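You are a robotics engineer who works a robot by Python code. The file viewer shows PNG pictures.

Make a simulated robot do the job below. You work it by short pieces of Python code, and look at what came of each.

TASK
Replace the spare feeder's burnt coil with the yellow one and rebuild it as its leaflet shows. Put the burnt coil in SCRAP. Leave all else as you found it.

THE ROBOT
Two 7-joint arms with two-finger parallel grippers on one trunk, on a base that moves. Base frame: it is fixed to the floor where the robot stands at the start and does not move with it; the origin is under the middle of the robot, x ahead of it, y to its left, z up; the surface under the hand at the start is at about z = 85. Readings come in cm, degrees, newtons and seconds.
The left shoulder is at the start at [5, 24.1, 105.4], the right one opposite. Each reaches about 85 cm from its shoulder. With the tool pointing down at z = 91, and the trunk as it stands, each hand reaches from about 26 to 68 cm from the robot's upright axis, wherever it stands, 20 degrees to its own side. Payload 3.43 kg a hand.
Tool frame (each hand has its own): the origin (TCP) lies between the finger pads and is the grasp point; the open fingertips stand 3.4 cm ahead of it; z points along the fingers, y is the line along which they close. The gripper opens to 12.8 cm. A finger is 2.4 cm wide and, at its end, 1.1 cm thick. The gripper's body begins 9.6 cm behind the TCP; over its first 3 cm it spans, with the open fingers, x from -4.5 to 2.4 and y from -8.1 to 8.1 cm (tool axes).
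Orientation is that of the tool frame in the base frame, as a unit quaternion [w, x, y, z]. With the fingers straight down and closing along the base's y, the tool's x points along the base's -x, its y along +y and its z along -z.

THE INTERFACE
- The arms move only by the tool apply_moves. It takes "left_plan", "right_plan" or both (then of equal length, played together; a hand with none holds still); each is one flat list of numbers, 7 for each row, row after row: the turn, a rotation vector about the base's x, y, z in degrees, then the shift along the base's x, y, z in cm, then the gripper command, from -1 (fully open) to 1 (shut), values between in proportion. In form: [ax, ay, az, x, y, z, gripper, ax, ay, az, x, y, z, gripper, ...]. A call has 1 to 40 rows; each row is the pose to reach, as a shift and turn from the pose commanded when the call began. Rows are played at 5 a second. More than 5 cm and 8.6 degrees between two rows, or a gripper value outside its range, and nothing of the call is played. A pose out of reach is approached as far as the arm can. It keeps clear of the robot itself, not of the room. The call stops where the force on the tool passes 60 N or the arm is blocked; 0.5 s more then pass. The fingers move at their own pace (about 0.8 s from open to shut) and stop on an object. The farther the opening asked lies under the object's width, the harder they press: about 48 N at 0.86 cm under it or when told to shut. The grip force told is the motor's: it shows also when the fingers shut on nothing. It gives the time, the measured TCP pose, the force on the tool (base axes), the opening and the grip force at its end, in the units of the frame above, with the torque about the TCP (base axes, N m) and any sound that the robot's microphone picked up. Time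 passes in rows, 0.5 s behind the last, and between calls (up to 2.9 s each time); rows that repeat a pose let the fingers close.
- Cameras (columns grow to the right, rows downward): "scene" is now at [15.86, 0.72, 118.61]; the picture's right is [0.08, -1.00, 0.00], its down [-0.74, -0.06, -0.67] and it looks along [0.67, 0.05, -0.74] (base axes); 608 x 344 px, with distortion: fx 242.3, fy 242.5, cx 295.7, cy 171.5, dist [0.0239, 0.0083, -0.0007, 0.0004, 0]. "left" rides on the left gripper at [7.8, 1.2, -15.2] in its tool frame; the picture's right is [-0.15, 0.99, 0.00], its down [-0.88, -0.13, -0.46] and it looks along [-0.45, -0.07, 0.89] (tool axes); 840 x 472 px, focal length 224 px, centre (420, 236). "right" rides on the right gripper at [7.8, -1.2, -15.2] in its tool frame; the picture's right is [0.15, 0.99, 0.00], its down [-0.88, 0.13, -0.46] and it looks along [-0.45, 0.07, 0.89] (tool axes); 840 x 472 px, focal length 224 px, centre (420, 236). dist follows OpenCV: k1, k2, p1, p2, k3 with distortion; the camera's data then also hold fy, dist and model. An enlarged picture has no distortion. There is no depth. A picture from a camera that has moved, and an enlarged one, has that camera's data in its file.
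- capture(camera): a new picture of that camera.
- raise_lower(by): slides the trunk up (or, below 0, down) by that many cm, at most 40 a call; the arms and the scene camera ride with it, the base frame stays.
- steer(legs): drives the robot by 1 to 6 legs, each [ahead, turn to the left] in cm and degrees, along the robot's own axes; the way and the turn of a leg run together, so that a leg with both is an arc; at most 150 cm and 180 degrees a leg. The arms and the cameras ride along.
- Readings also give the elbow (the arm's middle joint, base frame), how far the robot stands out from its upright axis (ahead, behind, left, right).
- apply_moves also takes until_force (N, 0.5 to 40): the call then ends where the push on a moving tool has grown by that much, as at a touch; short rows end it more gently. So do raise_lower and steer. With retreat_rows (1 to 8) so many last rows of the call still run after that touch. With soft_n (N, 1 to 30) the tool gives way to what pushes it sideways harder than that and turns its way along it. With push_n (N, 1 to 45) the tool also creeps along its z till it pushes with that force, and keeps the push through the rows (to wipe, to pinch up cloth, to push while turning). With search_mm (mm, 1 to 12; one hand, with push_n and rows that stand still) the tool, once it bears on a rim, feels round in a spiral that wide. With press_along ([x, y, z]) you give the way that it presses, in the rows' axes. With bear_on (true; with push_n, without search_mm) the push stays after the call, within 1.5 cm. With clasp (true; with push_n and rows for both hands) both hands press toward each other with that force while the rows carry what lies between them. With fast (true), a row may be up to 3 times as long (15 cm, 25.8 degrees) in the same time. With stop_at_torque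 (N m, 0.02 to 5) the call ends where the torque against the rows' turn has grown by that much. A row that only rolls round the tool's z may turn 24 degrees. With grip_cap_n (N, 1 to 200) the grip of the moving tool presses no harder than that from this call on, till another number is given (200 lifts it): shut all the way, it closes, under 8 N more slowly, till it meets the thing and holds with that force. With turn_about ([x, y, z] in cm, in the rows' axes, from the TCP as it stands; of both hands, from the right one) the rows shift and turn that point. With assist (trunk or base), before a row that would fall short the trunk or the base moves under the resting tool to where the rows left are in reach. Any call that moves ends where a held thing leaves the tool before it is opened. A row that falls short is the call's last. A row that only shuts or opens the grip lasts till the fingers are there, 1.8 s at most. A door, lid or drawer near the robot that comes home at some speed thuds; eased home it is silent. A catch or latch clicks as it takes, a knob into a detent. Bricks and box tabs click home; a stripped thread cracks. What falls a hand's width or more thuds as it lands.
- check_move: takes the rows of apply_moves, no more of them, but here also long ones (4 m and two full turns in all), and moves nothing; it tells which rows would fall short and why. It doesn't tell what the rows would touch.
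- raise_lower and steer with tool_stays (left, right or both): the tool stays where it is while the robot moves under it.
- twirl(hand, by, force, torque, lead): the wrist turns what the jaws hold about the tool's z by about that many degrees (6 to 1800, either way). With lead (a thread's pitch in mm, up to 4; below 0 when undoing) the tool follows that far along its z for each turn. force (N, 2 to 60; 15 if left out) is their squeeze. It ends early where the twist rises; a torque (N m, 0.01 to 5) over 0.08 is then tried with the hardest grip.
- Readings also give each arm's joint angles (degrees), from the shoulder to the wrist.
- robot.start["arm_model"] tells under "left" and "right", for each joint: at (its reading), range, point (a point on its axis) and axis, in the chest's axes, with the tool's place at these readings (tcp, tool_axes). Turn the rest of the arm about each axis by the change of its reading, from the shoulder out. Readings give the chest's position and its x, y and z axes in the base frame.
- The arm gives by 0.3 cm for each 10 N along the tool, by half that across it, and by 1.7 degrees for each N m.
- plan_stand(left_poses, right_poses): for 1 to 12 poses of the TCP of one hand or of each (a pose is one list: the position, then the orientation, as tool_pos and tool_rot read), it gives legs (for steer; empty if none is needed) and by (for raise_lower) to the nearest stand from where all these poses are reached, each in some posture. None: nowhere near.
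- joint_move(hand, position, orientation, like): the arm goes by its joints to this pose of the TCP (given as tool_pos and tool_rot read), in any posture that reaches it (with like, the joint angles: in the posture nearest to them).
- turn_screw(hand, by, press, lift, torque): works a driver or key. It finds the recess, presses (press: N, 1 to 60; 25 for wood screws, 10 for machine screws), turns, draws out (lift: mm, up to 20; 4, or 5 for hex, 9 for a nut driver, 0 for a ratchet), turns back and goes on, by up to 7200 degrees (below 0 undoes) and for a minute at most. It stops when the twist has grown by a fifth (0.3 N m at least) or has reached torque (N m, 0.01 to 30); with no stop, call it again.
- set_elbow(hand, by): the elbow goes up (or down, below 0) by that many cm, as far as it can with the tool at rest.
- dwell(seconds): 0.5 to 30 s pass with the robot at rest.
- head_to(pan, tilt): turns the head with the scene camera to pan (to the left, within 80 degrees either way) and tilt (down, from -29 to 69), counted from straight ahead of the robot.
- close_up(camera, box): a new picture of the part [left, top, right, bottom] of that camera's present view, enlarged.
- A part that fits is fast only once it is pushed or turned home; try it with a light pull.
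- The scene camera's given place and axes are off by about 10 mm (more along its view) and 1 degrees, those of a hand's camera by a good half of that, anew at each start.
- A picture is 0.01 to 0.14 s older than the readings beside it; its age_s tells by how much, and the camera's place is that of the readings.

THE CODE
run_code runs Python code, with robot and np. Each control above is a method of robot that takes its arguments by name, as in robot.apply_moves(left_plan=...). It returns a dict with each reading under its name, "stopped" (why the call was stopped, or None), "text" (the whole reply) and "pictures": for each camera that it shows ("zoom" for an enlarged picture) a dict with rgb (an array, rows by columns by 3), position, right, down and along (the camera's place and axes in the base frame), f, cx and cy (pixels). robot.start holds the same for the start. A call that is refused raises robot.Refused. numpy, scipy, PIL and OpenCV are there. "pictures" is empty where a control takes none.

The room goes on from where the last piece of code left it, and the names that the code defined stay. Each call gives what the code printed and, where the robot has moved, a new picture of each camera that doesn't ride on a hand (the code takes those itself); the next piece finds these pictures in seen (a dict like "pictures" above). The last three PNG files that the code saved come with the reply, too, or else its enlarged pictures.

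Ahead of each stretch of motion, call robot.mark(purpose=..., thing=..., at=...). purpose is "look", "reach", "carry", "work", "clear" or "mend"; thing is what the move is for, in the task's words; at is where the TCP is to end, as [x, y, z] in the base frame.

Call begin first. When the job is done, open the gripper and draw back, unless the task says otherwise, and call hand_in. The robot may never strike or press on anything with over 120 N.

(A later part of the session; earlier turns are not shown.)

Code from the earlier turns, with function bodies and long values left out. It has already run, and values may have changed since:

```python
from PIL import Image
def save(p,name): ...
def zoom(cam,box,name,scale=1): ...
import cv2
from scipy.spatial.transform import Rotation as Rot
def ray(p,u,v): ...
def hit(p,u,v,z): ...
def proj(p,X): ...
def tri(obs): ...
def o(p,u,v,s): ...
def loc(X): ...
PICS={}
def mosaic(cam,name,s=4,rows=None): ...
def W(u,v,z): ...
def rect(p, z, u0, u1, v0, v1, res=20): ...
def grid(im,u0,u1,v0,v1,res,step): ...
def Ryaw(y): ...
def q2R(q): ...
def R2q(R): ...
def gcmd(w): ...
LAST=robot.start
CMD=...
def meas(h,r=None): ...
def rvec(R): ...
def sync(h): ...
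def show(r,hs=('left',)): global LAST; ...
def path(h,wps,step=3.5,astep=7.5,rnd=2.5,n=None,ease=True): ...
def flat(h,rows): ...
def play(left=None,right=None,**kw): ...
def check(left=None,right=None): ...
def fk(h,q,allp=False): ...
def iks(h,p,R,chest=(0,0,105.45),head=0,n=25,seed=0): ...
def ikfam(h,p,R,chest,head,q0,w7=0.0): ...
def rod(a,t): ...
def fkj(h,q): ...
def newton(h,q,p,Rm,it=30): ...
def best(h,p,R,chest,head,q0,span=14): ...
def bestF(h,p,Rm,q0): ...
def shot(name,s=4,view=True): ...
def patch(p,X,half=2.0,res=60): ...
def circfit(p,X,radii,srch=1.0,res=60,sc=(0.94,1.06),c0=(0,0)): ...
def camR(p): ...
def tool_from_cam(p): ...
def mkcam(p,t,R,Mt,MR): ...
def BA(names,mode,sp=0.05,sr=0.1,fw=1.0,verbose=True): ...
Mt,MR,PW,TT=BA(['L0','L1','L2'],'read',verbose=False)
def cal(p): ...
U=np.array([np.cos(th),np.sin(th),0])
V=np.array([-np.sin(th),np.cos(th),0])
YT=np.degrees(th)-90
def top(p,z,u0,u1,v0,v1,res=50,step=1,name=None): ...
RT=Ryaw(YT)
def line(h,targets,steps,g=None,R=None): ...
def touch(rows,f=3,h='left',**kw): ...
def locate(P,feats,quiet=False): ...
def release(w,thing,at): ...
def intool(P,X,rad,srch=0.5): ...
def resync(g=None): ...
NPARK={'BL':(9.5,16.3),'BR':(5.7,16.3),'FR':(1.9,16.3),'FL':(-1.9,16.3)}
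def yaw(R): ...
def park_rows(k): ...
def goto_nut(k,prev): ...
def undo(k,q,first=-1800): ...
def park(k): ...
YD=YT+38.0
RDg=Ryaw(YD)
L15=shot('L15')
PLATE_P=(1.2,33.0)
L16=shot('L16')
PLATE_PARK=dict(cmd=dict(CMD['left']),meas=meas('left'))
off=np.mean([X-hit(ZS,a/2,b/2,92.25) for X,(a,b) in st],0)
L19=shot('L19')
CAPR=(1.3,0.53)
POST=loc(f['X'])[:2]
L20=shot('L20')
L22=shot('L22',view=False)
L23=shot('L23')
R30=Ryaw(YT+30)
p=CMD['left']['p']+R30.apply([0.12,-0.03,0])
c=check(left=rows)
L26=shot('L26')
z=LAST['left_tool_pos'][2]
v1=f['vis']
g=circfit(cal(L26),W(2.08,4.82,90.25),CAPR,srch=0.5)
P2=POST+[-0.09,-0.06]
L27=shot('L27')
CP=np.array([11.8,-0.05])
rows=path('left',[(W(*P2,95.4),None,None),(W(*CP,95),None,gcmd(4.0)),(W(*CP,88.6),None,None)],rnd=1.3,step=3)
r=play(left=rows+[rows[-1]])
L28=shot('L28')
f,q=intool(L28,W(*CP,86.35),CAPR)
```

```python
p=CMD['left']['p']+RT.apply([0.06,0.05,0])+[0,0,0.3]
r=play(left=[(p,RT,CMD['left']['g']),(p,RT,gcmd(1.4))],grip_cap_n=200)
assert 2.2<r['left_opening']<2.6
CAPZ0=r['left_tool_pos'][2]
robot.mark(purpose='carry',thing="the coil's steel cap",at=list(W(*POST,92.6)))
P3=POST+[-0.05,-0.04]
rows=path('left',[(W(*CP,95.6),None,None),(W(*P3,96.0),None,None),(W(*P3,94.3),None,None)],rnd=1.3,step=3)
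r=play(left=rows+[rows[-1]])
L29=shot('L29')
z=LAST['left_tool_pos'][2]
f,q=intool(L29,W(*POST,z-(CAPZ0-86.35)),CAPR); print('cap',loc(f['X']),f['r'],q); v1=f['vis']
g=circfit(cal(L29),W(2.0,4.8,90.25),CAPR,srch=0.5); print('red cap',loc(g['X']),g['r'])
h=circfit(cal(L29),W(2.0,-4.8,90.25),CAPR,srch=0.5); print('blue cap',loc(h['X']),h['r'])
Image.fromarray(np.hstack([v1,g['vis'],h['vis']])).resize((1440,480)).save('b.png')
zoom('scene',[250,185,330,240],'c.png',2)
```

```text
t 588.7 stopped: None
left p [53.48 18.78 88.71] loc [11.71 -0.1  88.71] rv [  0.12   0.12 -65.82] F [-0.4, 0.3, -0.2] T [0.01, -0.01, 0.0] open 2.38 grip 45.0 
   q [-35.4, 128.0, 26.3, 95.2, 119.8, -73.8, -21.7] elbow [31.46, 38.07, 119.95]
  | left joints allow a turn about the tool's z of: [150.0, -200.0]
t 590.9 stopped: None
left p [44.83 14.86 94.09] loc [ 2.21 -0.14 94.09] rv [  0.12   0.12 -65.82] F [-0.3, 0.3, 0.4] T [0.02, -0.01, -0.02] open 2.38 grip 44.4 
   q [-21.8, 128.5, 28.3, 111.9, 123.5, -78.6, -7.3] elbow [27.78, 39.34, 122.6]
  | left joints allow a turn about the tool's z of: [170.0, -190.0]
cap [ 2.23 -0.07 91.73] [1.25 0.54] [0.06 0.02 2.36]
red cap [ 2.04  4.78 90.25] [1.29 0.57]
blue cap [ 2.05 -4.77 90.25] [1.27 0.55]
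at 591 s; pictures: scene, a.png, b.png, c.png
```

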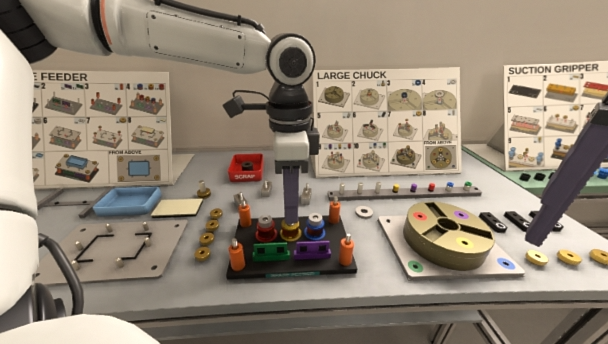

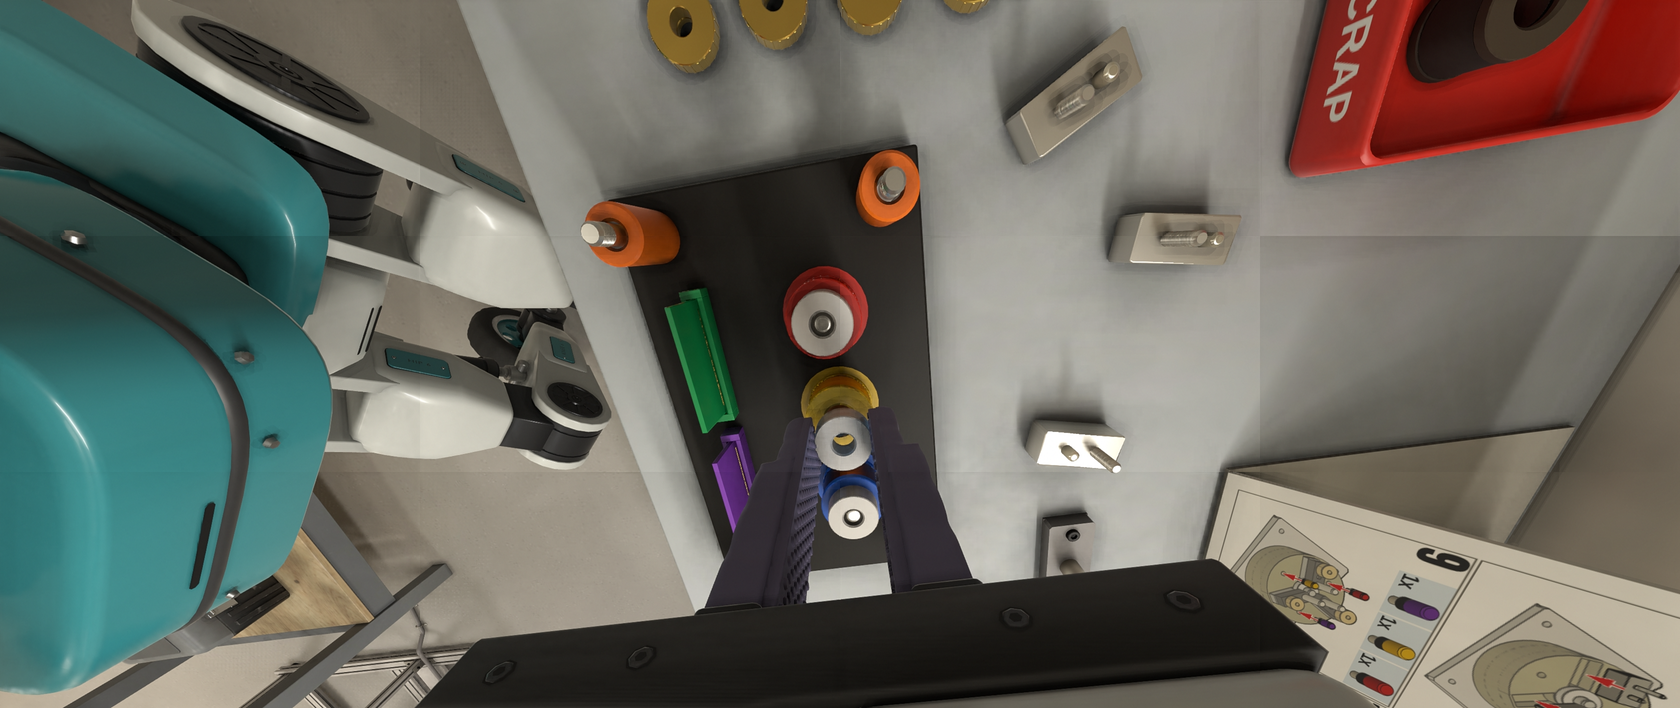

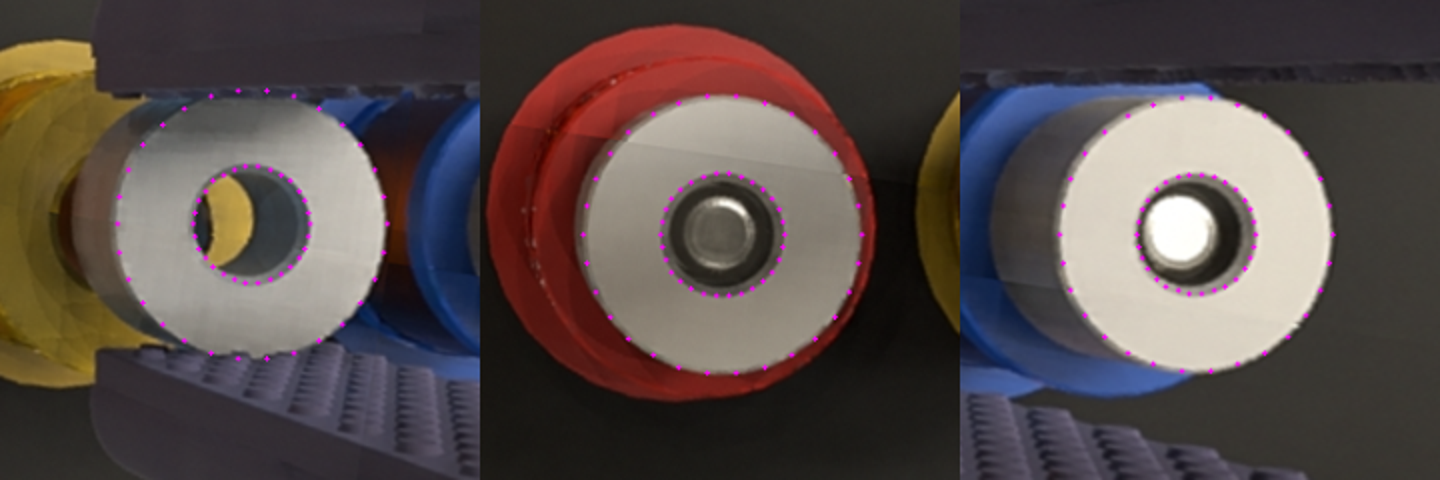

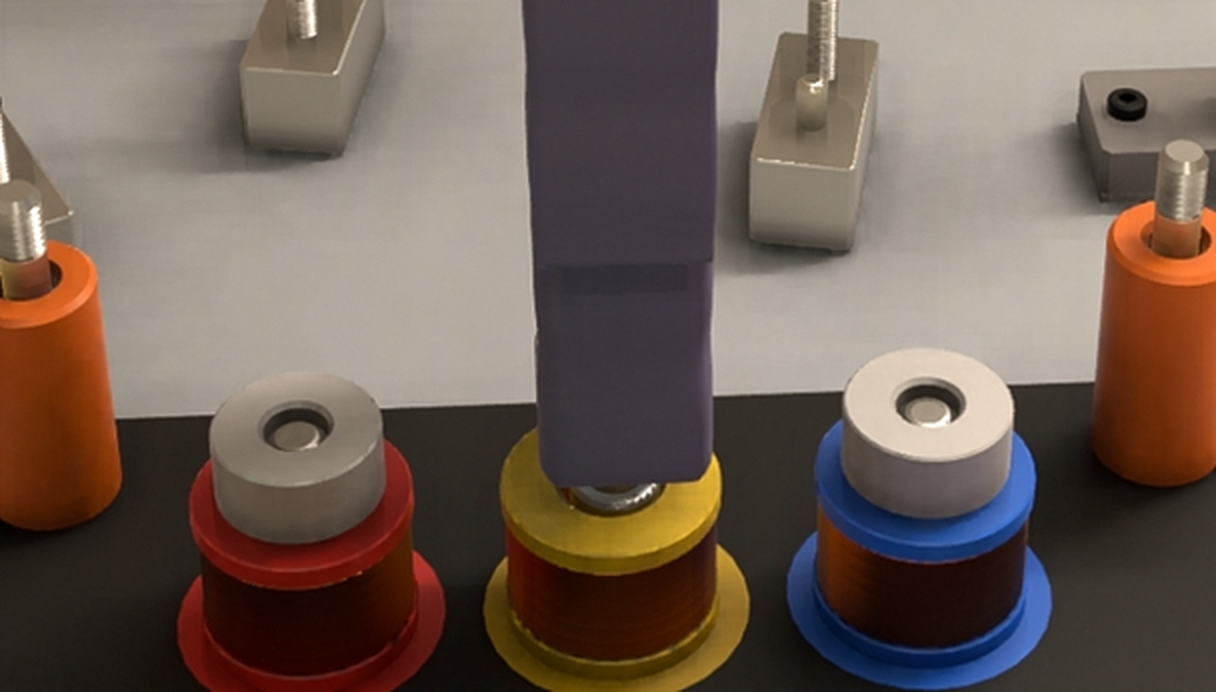

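```python
P4=P3+[-0.14,0.06]
r=touch(line('left',[W(*P4,94.1),W(*P4,92.2)],[0.3,0.12]),5)
L30=shot('L30',view=False)
zoom('left',[375,140,460,260],'b.png',1.5)
```

```text
t 594.0 stopped: stopped in row 13 (left hand): the force on the tool changed by as much as was asked; the commanded pose now lies on the row's line, as far along as the tool got
left p [44.64 14.99 92.89] loc [ 2.09  0.05 92.89] rv [  0.12   0.12 -65.82] F [0.5, 0.7, -0.8] T [0.0, 0.0, -0.01] open 2.38 grip 44.6 
   q [-22.6, 127.9, 27.5, 113.4, 122.1, -76.8, -6.4] elbow [28.08, 39.03, 122.24]
  | left joints allow a turn about the tool's z of: [170.0, -190.0]
  | heard: snap
  | stopped in row 13 (left hand): the force on the tool changed by as much as was asked; the commanded pose now lies on the row's line, as far along as the tool got
at 594 s; pictures: scene, b.png
```

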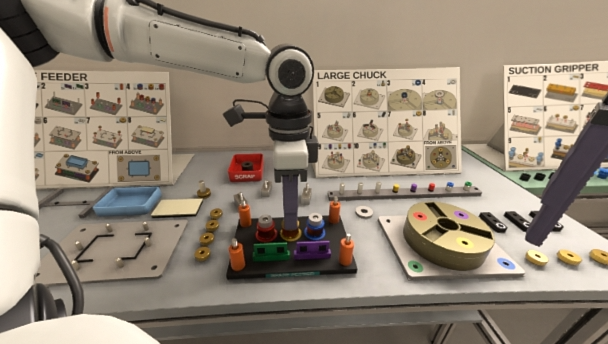

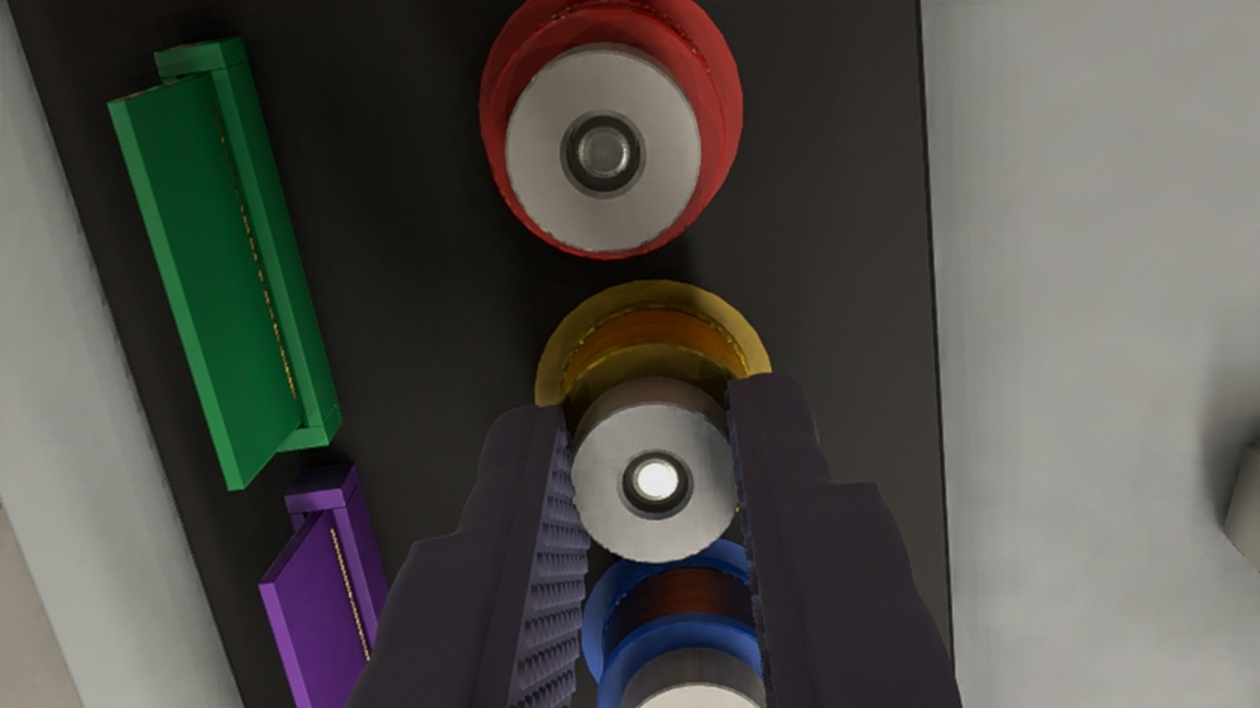

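```python
robot.mark(purpose='work',thing="the coil's steel cap",at=list(W(*POST,92.75)))
p=CMD['left']['p']
r=touch(line('left',[p-[0,0,1.0]],[0.12]),18)
z1=r['left_tool_pos'][2]
p=CMD['left']['p']
r=touch(line('left',[p+[0,0,0.45]],[0.05]),3.5)
print(z1,r['left_tool_pos'][2])
zoom('left',[375,140,460,260],'b.png',1.5)
```

```text
t 596.4 stopped: stopped in row 9 (left hand): the force on the tool changed by as much as was asked; the commanded pose now lies on the row's line, as far along as the tool got
left p [44.64 14.99 92.89] loc [ 2.09  0.05 92.89] rv [  0.24   0.   -65.82] F [-1.2, 0.2, 2.4] T [0.04, 0.02, 0.02] open 2.38 grip 44.7 
   q [-22.6, 127.9, 27.6, 113.4, 122.1, -76.9, -6.4] elbow [28.24, 39.43, 122.09]
  | left joints allow a turn about the tool's z of: [170.0, -190.0]
  | stopped in row 9 (left hand): the force on the tool changed by as much as was asked; the commanded pose now lies on the row's line, as far along as the tool got
t 598.0 stopped: stopped in row 6 (left hand): the force on the tool changed by as much as was asked; the commanded pose now lies on the row's line, as far along as the tool got
left p [44.64 14.99 92.89] loc [ 2.09  0.05 92.89] rv [  0.12   0.12 -65.82] F [0.2, 0.5, -0.2] T [-0.02, -0.03, -0.03] open 2.38 grip 44.6 
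   q [-22.6, 127.9, 27.6, 113.5, 122.1, -76.8, -6.4] elbow [28.24, 39.43, 122.09]
  | left joints allow a turn about the tool's z of: [170.0, -190.0]
  | stopped in row 6 (left hand): the force on the tool changed by as much as was asked; the commanded pose now lies on the row's line, as far along as the tool got
92.89 92.89
at 598 s; pictures: scene, b.png
```

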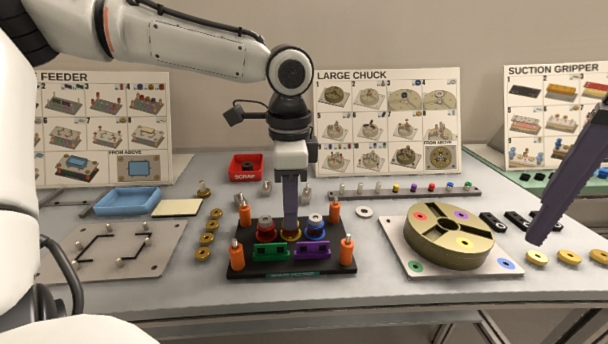

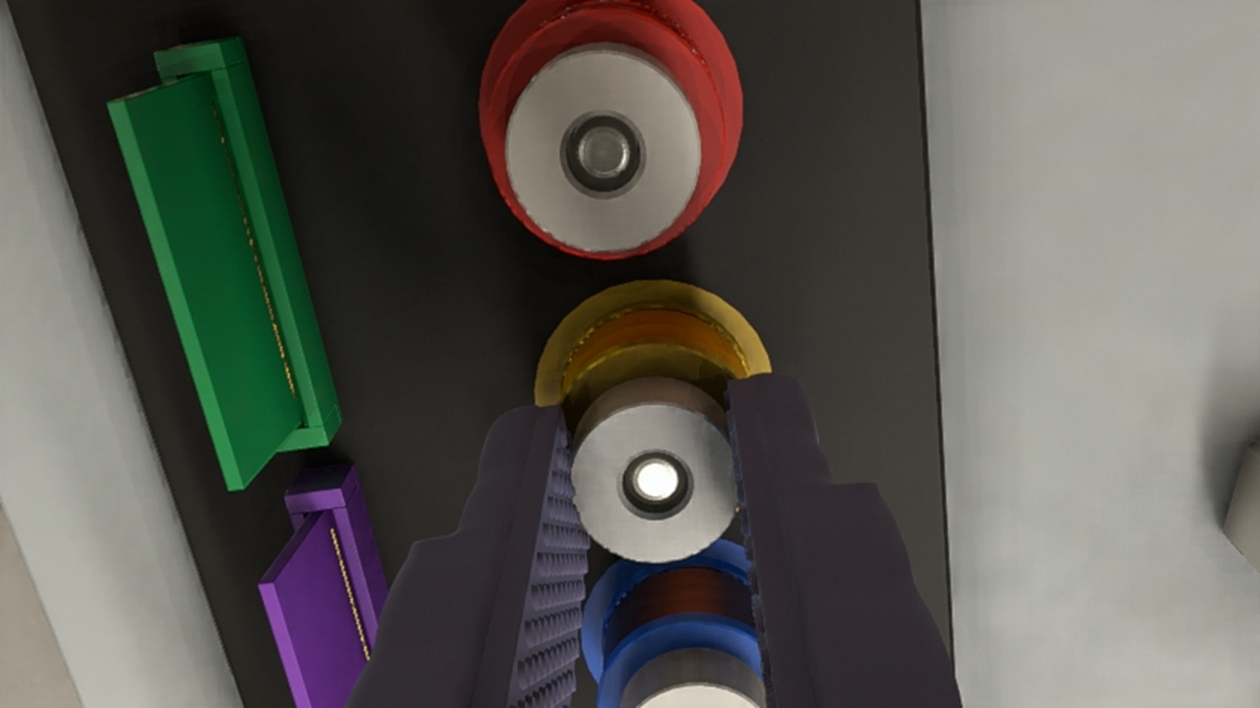

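```python
release(4.2,"the coil's steel cap",W(*POST,97))
pp=PLATE_PARK['cmd']['p']; print(loc(pp))
robot.mark(purpose='reach',thing="the spare feeder's top plate",at=list(pp))
rows=path('left',[(W(*P4,98.2),None,None),(W(1.5,16,98.2),Ryaw(YT+18),gcmd(9)),(W(*PLATE_P,95.5),RDg,-1),(W(*PLATE_P,91.4),None,None)],rnd=2.0)
c=check(left=rows); assert 'every row' in c['text']
r=play(left=rows+[rows[-1]])
L31=shot('L31')
zoom('scene',[220,195,365,290],'b.png',2)
zoom('scene',[250,200,330,245],'c.png',2)
HOLES={'FL':(-5.2,9.2),'BL':(5.2,9.2)}
def plate_in_tool(P,zt):
    """plate holes FL, BL in tool axes; zt = depth of plate top along the tool"""
    out=[]
    t,R=P['tool']; c=cal(P)
    for k,(a,b) in HOLES.items():
        X=t+a*U+b*V-[0,0,zt]; f=circfit(c,X,(0.48,),srch=0.45,sc=(0.92,1.08))
        o_,d_=ray(mkcam(P,np.zeros(3),Rot.identity(),Mt,MR),*f['uv']); out.append(o_+d_*(zt-o_[2])/d_[2])
    return np.array(out)
for nm,zt in(('L15',3.6),('L16',3.6),('L17',3.6),('L18',3.6),('L31',3.6+LAST['left_tool_pos'][2]-89.17)):
    print(nm,plate_in_tool(PICS[nm],zt).round(3).tolist())
```

```text
t 598.6 stopped: None
left p [44.64 14.99 92.9 ] loc [ 2.09  0.05 92.9 ] rv [  0.24   0.   -65.82] F [-0.6, -0.1, -0.3] T [-0.01, 0.01, 0.01] open 4.18 grip 0.1 
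   q [-22.5, 127.9, 27.6, 113.4, 122.1, -76.8, -6.4] elbow [28.06, 39.53, 122.32]
  | left joints allow a turn about the tool's z of: [170.0, -190.0]
[ 1.2  33.   89.16]
14 rows: every row is in reach
t 602.4 stopped: None
left p [30.47 44.53 91.32] loc [ 1.24 32.81 91.32] rv [  0.23   0.12 -27.66] F [0.2, 0.4, -1.3] T [0.01, -0.01, -0.02] open 12.76 grip 0.0 
   q [68.4, 137.6, -62.7, 123.0, 109.8, -91.5, -15.1] elbow [0.88, 49.17, 113.15]
  | left joints allow a turn about the tool's z of: [160.0, -190.0]
L15 [[10.481, 1.596, 3.6], [4.074, 9.701, 3.6]]
L16 [[10.471, 1.596, 3.6], [4.078, 9.707, 3.6]]
L17 [[10.481, 1.59, 3.6], [4.091, 9.712, 3.6]]
L18 [[10.496, 1.575, 3.6], [4.07, 9.748, 3.6]]
L31 [[10.447, 1.682, 5.75], [4.054, 9.823, 5.75]]
at 602 s; pictures: scene, a.png, b.png, c.png
```

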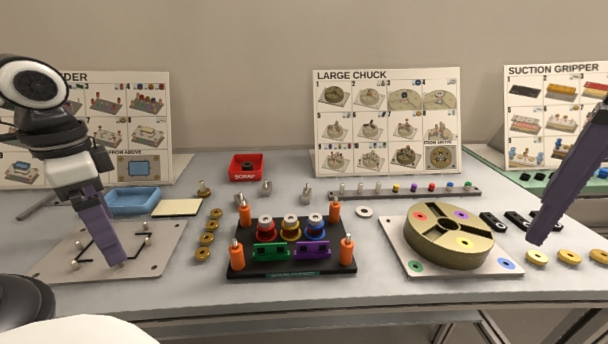

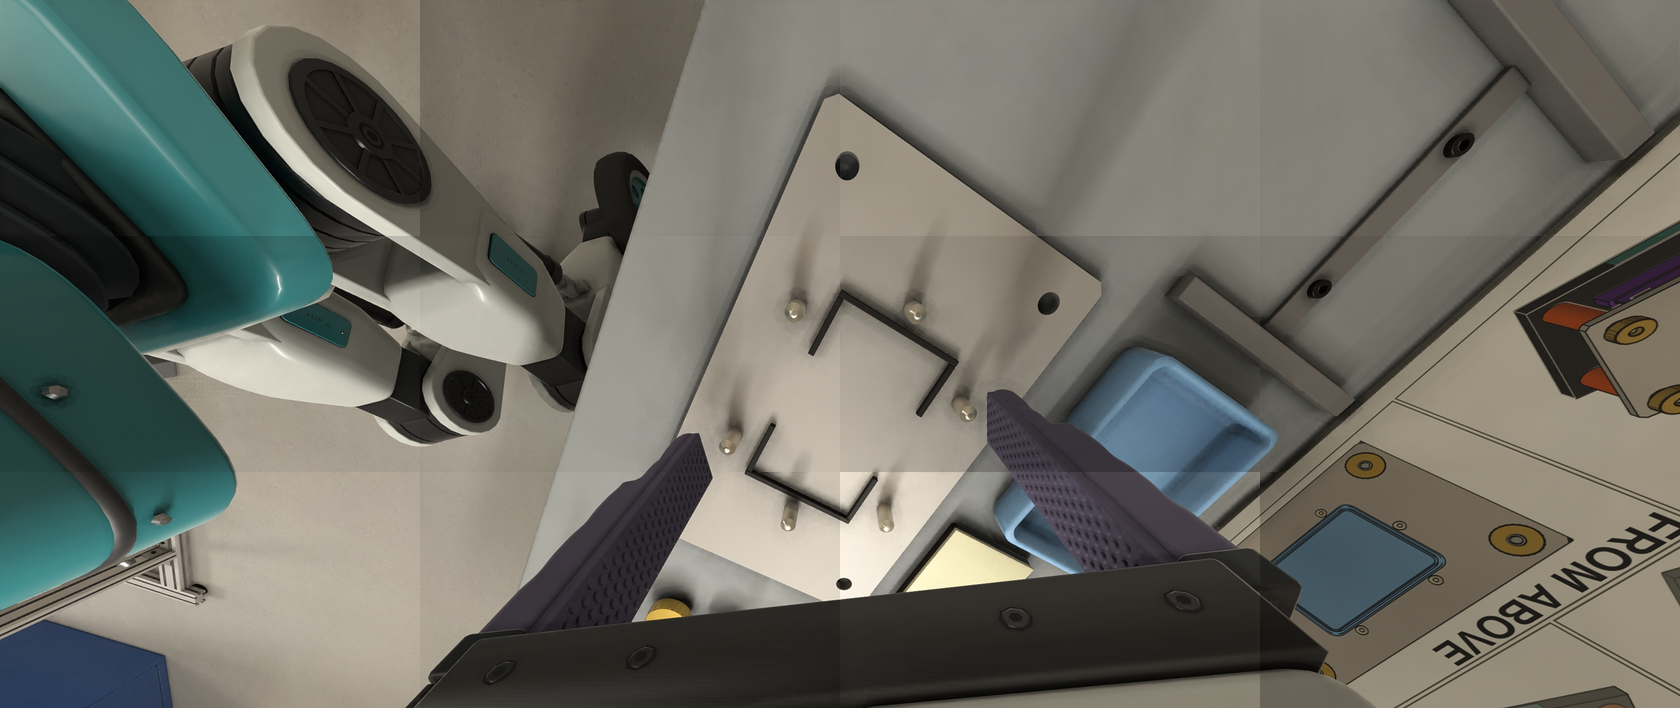

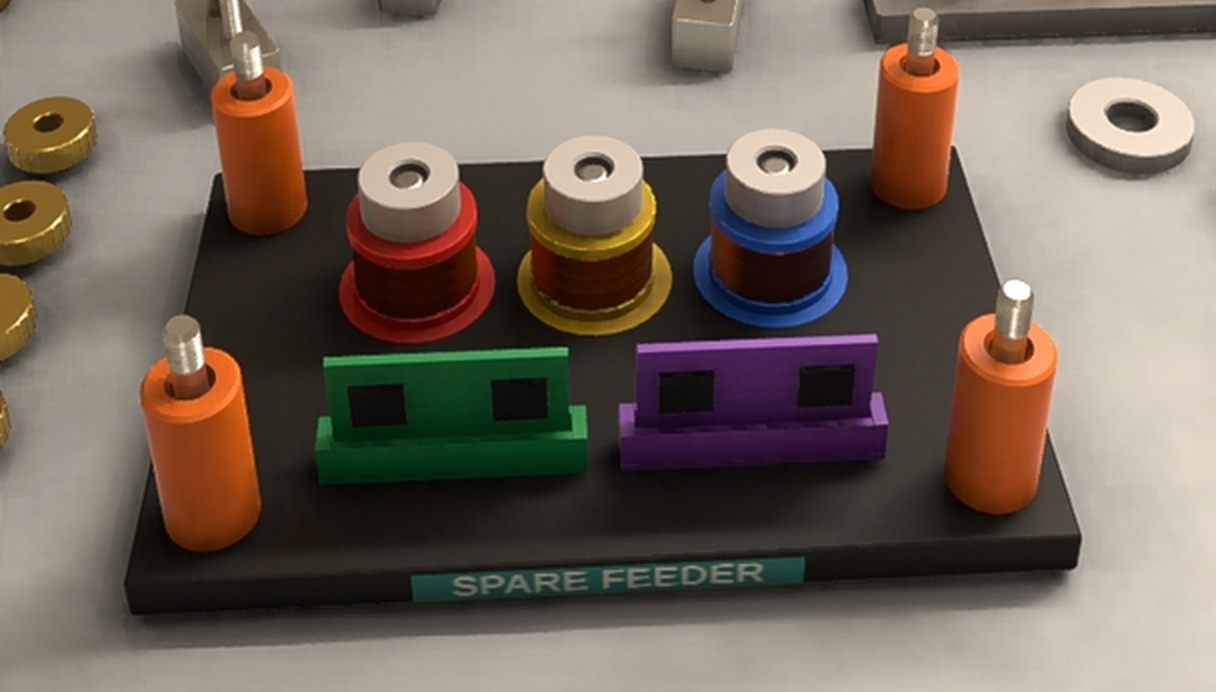

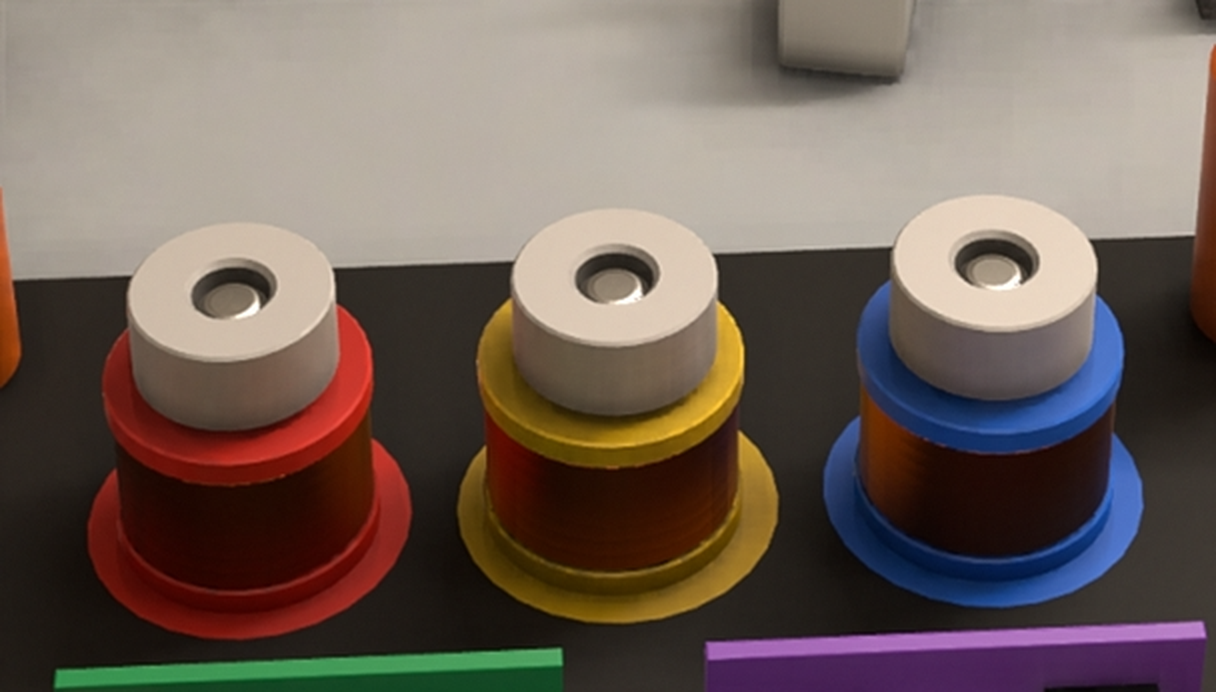

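```python
pg=W(*PLATE_P,89.2)+RDg.apply([-0.02,0.06,0])
r=touch(line('left',[pg],[0.37]),4); assert not r['stopped']
r=play(left=[(CMD['left']['p'],RDg,gcmd(10.5))],grip_cap_n=200)
L32=shot('L32',view=False)
A=plate_in_tool(L32,3.6); print(A.round(3).tolist())
assert 11.9<r['left_opening']<12.3
robot.mark(purpose='carry',thing="the spare feeder's top plate",at=list(W(0,0,94.95)))
rows=path('left',[(pg+[0,0,4.8],None,None),(W(PLATE_P[0],26,98.8),None,None),(W(0.2,4,99.2),None,None),(W(0,-0.03,98.6),None,None),(W(0,-0.03,96.95),None,None)],rnd=2.5,step=2.8)
c=check(left=rows); assert 'every row' in c['text']
r=play(left=rows+[rows[-1]])
L33=shot('L33')
print(plate_in_tool(L33,3.6).round(3).tolist())
zoom('scene',[220,185,365,290],'c.png',2)
zoom('left',[390,55,460,100],'b.png',1)
```

```text
t 603.9 stopped: None
left p [30.49 44.79 89.03] loc [ 1.36 33.03 89.03] rv [  0.12   0.12 -27.66] F [0.7, -0.3, -0.4] T [0.02, 0.0, -0.01] open 12.76 grip 0.1 
   q [68.7, 137.2, -67.1, 123.8, 107.2, -88.1, -15.1] elbow [0.62, 49.53, 113.11]
  | left joints allow a turn about the tool's z of: [160.0, -190.0]
t 604.9 stopped: None
left p [30.48 44.77 89.03] loc [ 1.34 33.02 89.03] rv [  0.12   0.12 -27.66] F [-0.1, -1.4, -0.8] T [0.27, -0.14, 0.01] open 12.09 grip 47.8 
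   q [68.7, 137.2, -67.1, 123.8, 107.2, -88.1, -15.1] elbow [0.62, 49.53, 113.11]
  | left joints allow a turn about the tool's z of: [160.0, -190.0]
[[10.521, 1.583, 3.6], [4.112, 9.746, 3.6]]
17 rows: every row is in reach
t 608.7 stopped: None
left p [42.97 13.94 96.83] loc [ 0.14 -0.22 96.83] rv [  0.12   0.12 -27.66] F [0.7, 0.2, -4.9] T [-0.05, -0.01, -0.02] open 12.08 grip 47.9 
   q [-15.3, 133.8, 25.1, 112.8, 130.7, -78.3, 29.7] elbow [25.69, 38.07, 125.44]
  | left joints allow a turn about the tool's z of: [210.0, -150.0]
[[10.471, 1.571, 3.6], [4.12, 9.747, 3.6]]
at 609 s; pictures: scene, a.png, c.png, b.png
```

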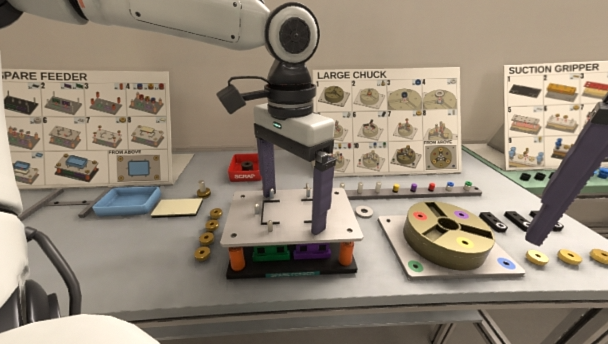

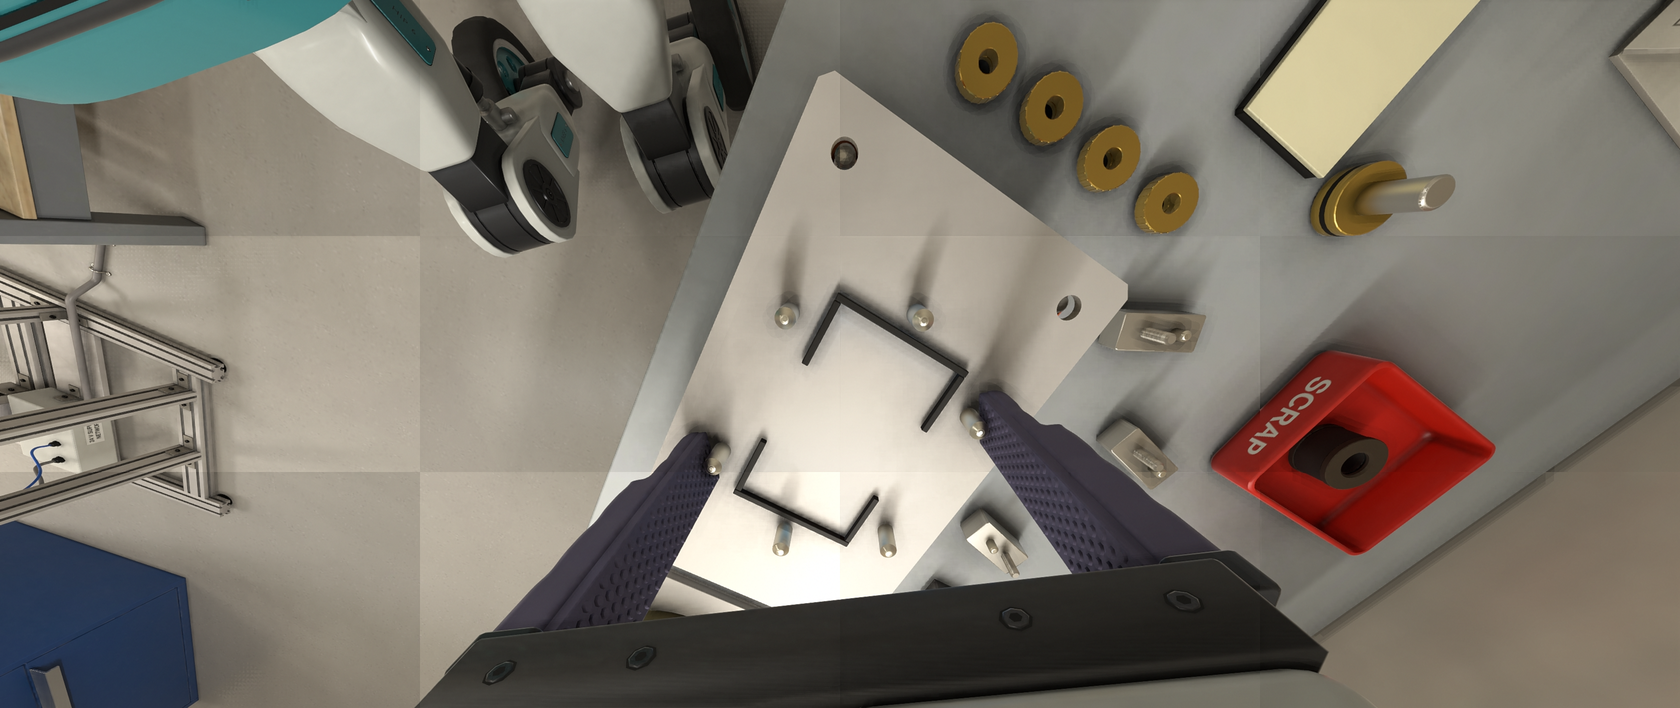

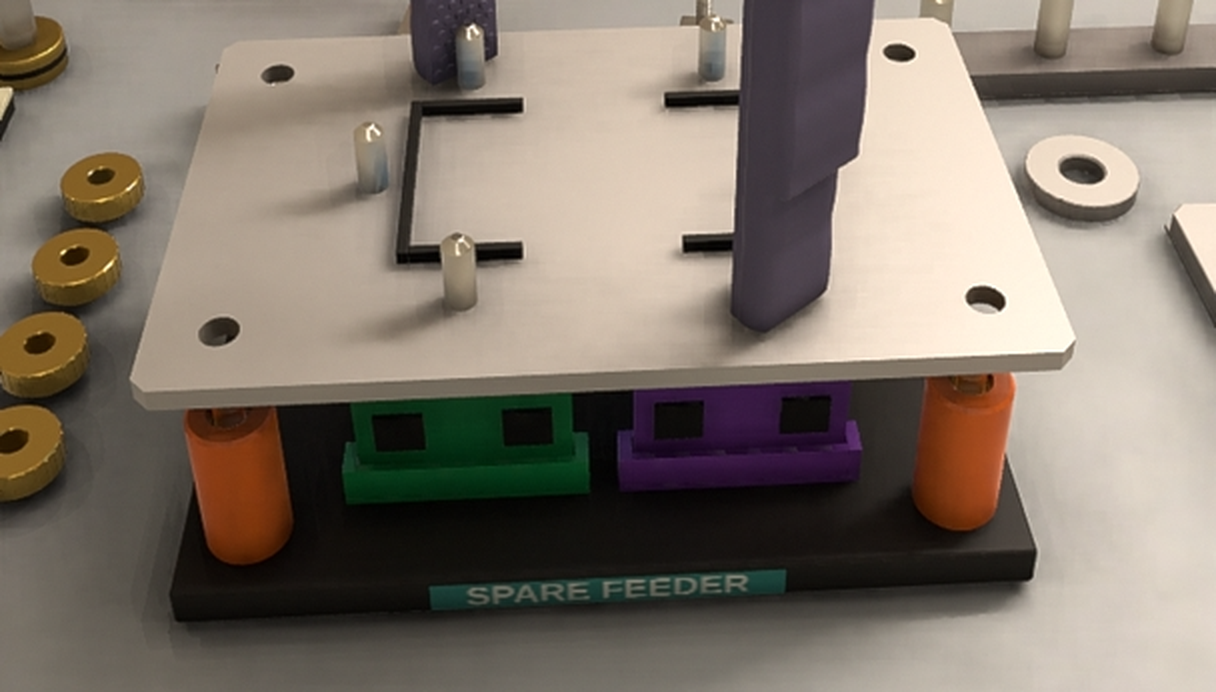

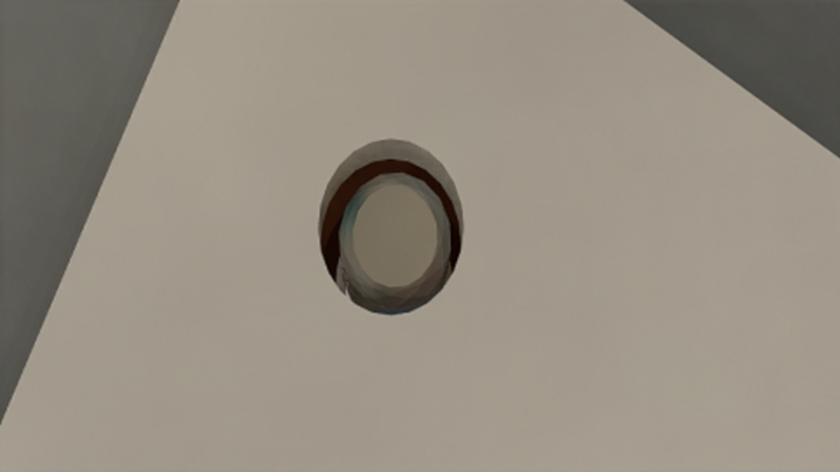

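```python
NR=(1.27,0.45)
PN={}
for k in NPARK:
    ob=[]
    for nm in('L14','L15','L16','L19','nFL'):
        if nm=='nFL' and k=='FL' or nm=='L19': continue
        c=cal(PICS[nm]); f=circfit(c,W(*NPARK[k],86.25),NR,srch=0.5); ob.append((c,*f['uv']))
    PN[k],e=tri(ob); print(k,loc(PN[k]),e)
# landmarks as seen from the seated pose L15
c15=cal(L15); LM={k:circfit(c15,W(*NPARK[k],86.25),NR,srch=0.5)['X'] for k in NPARK}
c33=cal(L33); LM2={k:circfit(c33,W(*NPARK[k],86.25),NR,srch=0.5)['X'] for k in NPARK}
for k in LM: print(k,loc(LM[k]),loc(LM2[k]))
for nm,c in(('L15',c15),('L16',cal(L16)),('L33',c33)):
    s=circfit(c,W(-5.2,9.2,92.25),(0.3,),srch=0.4,sc=(0.9,1.1)); t,R=PICS[nm]['tool']
    H=plate_in_tool(PICS[nm],3.6); Hw=[loc(t+R.apply(x)) for x in H]
    print(nm,'stud',loc(s['X']),s['r'],'holes',Hw)
```

```text
BL [ 9.55 16.3  86.25] [0.12, 0.1, 0.05, 0.0]
BR [ 5.65 16.23 86.24] [0.12, 0.1, 0.04, 0.02]
FR [ 1.9  16.36 86.23] [0.12, 0.1, 0.04, 0.03]
FL [-1.64 16.81 84.52] [0.1, 0.07, 0.08]
BL [ 9.6  16.21 86.25] [ 9.54 16.32 86.25]
BR [ 5.7  16.14 86.25] [ 5.64 16.24 86.25]
FR [ 1.95 16.27 86.25] [ 1.89 16.36 86.25]
FL [-1.72 16.08 86.25] [-1.79 16.16 86.25]
L15 stud [-5.04  9.07 92.25] [0.36] holes [array([-5.08,  9.09, 91.34]), array([ 5.25,  9.05, 91.35])]
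L16 stud [-5.25  9.17 92.25] [0.32] holes [array([-5.23,  8.97, 94.93]), array([ 5.1 ,  8.94, 94.92])]
L33 stud [-5.05  9.21 92.25] [0.35] holes [array([-5.11,  8.99, 93.26]), array([ 5.25,  9.05, 93.25])]
at 609 s; pictures: none, as the robot has not moved
```

```python
Rp=Ryaw(YD-0.15); PP=(-0.03,0.10)
r=touch(line('left',[W(*PP,96.75),W(*PP,94.3)],[0.2,0.14],R=Rp),9)
L34=shot('L34')
zoom('scene',[220,185,365,290],'c.png',2)
```

```text
t 612.2 stopped: stopped in row 15 (left hand): the force on the tool changed by as much as was asked; the commanded pose now lies on the row's line, as far along as the tool got
left p [42.77 14.06 95.45] loc [ 0.01 -0.03 95.45] rv [  0.     0.   -27.88] F [-1.1, -0.8, -3.1] T [-0.01, -0.13, -0.02] open 12.09 grip 47.4 
   q [-15.8, 132.9, 24.1, 114.7, 129.0, -76.2, 30.5] elbow [25.96, 38.27, 125.16]
  | left joints allow a turn about the tool's z of: [210.0, -150.0]
  | stopped in row 15 (left hand): the force on the tool changed by as much as was asked; the commanded pose now lies on the row's line, as far along as the tool got
at 612 s; pictures: scene, a.png, c.png
```

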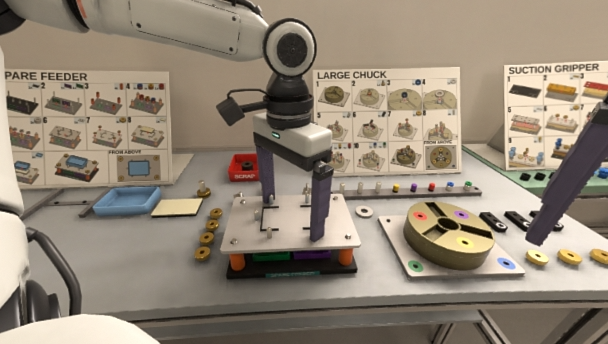

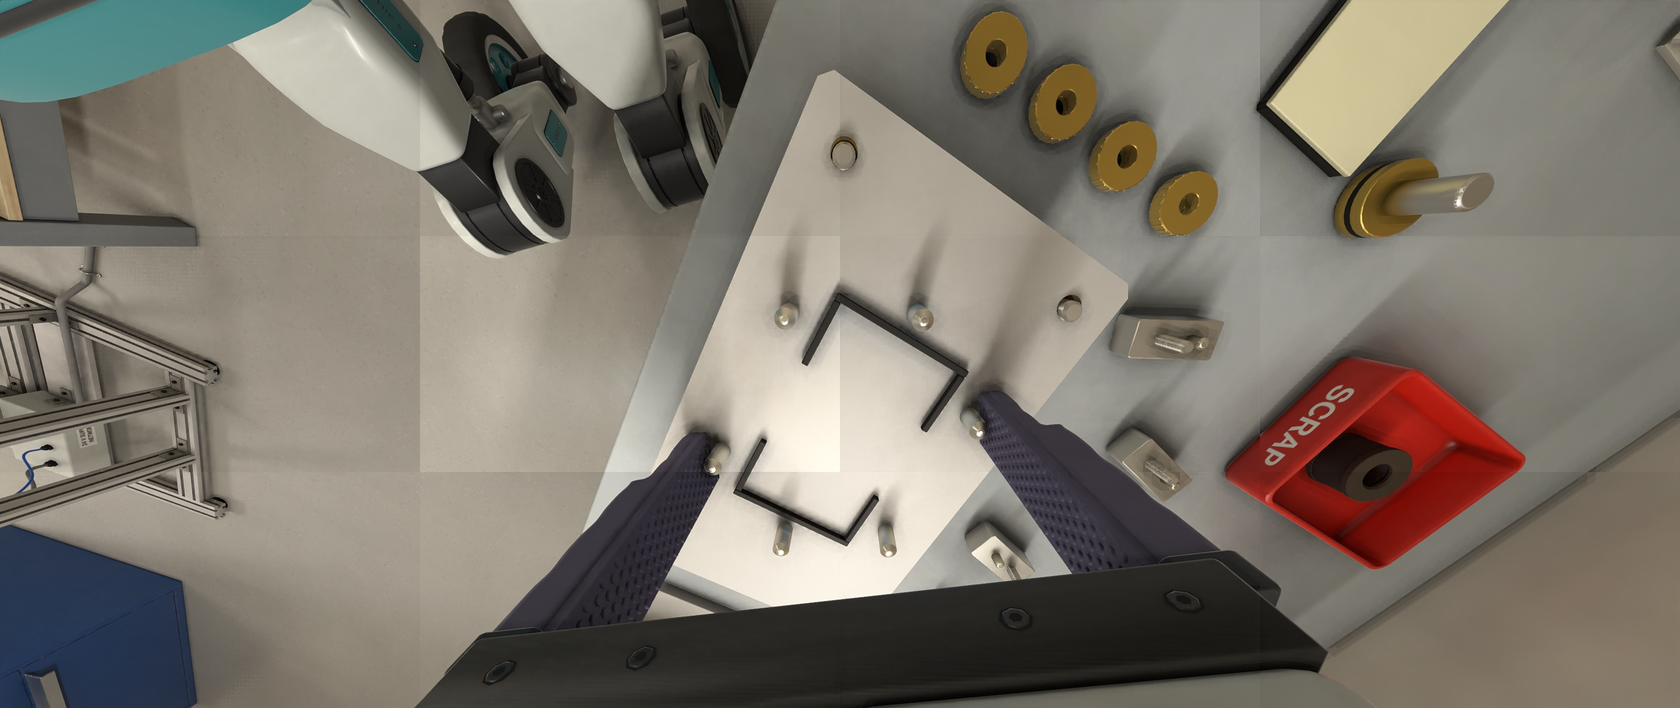

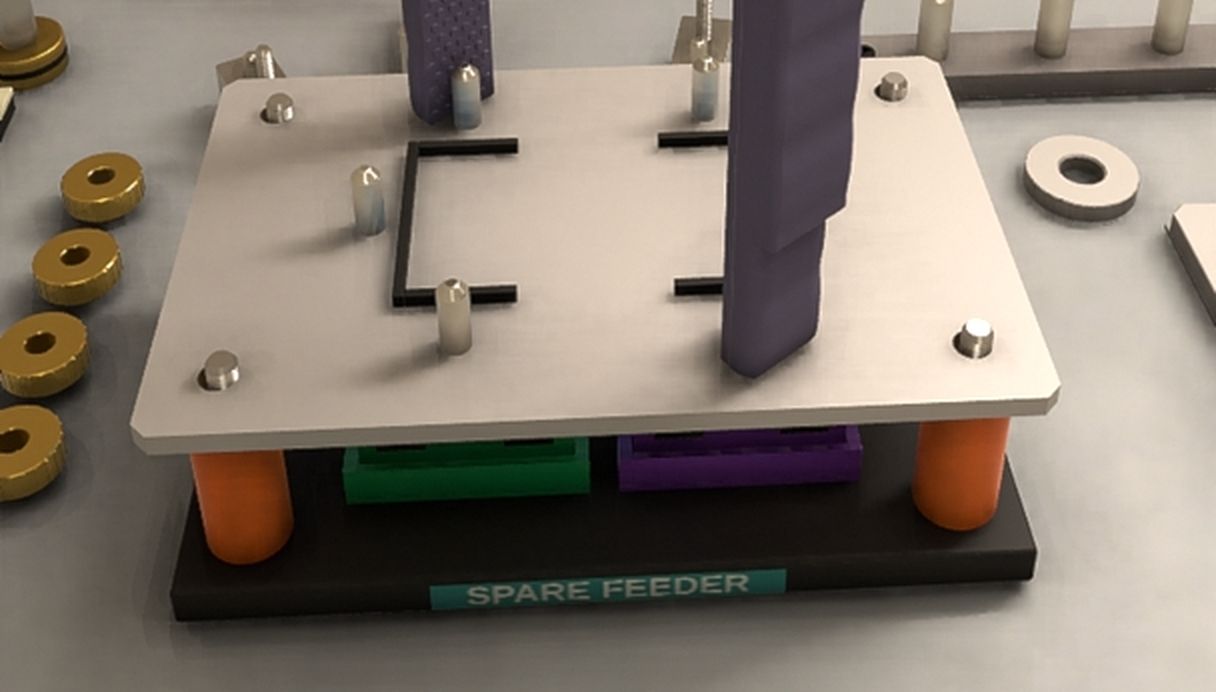

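```python
z=LAST['left_tool_pos'][2]-3.47
c=cal(L34)
Image.fromarray(np.hstack([patch(c,W(-5.2,9.2,z),1.0,250),patch(c,W(5.2,9.2,z),1.0,250)])).save('a.png')
print(loc(c['position']))
ims=[]
for X in (W(-5.2,9.2,92),W(5.2,9.2,92),W(-5.2,-9.2,92),W(5.2,-9.2,92)):
    Sn=robot.capture(camera='scene')['pictures']['scene']; q=proj(Sn,X-off)
    p=robot.close_up(camera='scene',box=[q[0]-30,q[1]-17,q[0]+30,q[1]+17])['pictures']['zoom']; ims.append(cv2.resize(p['rgb'][73:273,204:404],None,fx=2,fy=2,interpolation=cv2.INTER_CUBIC))
Image.fromarray(np.hstack(ims)).save('b.png')
print(loc(CMD['left']['p']))
```

```text
[ -3.77   6.56 110.91]
[-0.03  0.1  95.45]
at 612 s; pictures: a.png, b.png
```

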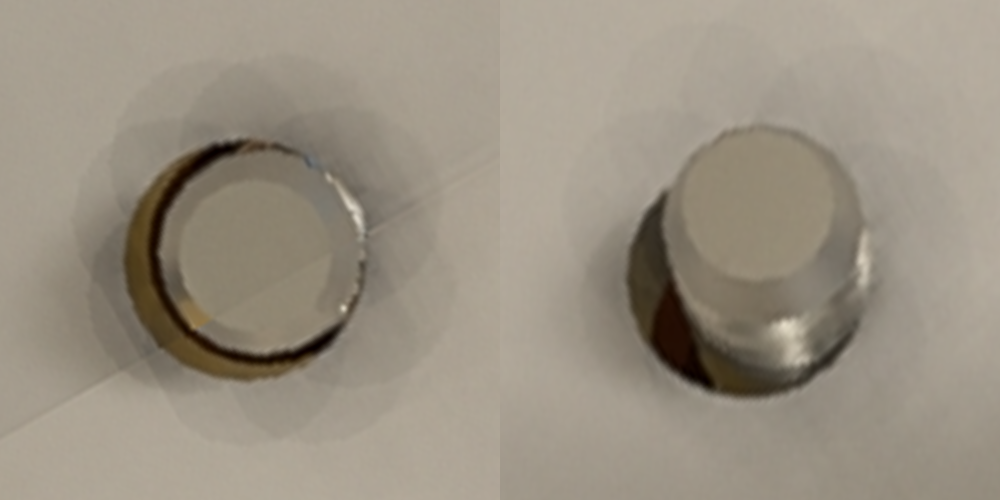

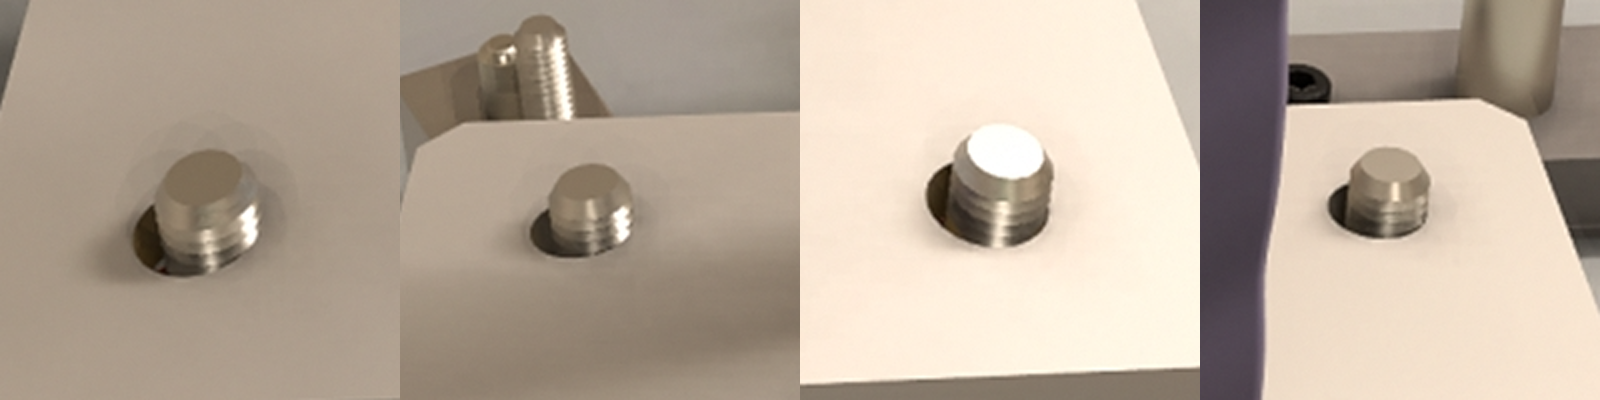

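```python
PP=(0.0,-0.02)
r=touch(line('left',[W(*PP,95.47),W(*PP,94.2)],[0.07,0.12]),9)
L35=shot('L35',view=False)
zoom('scene',[220,185,365,290],'c.png',2)
```

```text
t 615.0 stopped: stopped in row 11 (left hand): the force on the tool changed by as much as was asked; the commanded pose now lies on the row's line, as far along as the tool got
left p [42.91 14.13 94.94] loc [ 0.16 -0.02 94.94] rv [  0.    -0.12 -27.77] F [-0.2, 0.7, -4.1] T [-0.13, -0.03, 0.04] open 12.08 grip 48.3 
   q [-16.4, 132.7, 23.8, 115.1, 128.3, -75.3, 30.8] elbow [26.2, 38.25, 124.79]
  | left joints allow a turn about the tool's z of: [210.0, -150.0]
  | stopped in row 11 (left hand): the force on the tool changed by as much as was asked; the commanded pose now lies on the row's line, as far along as the tool got
at 615 s; pictures: scene, c.png
```

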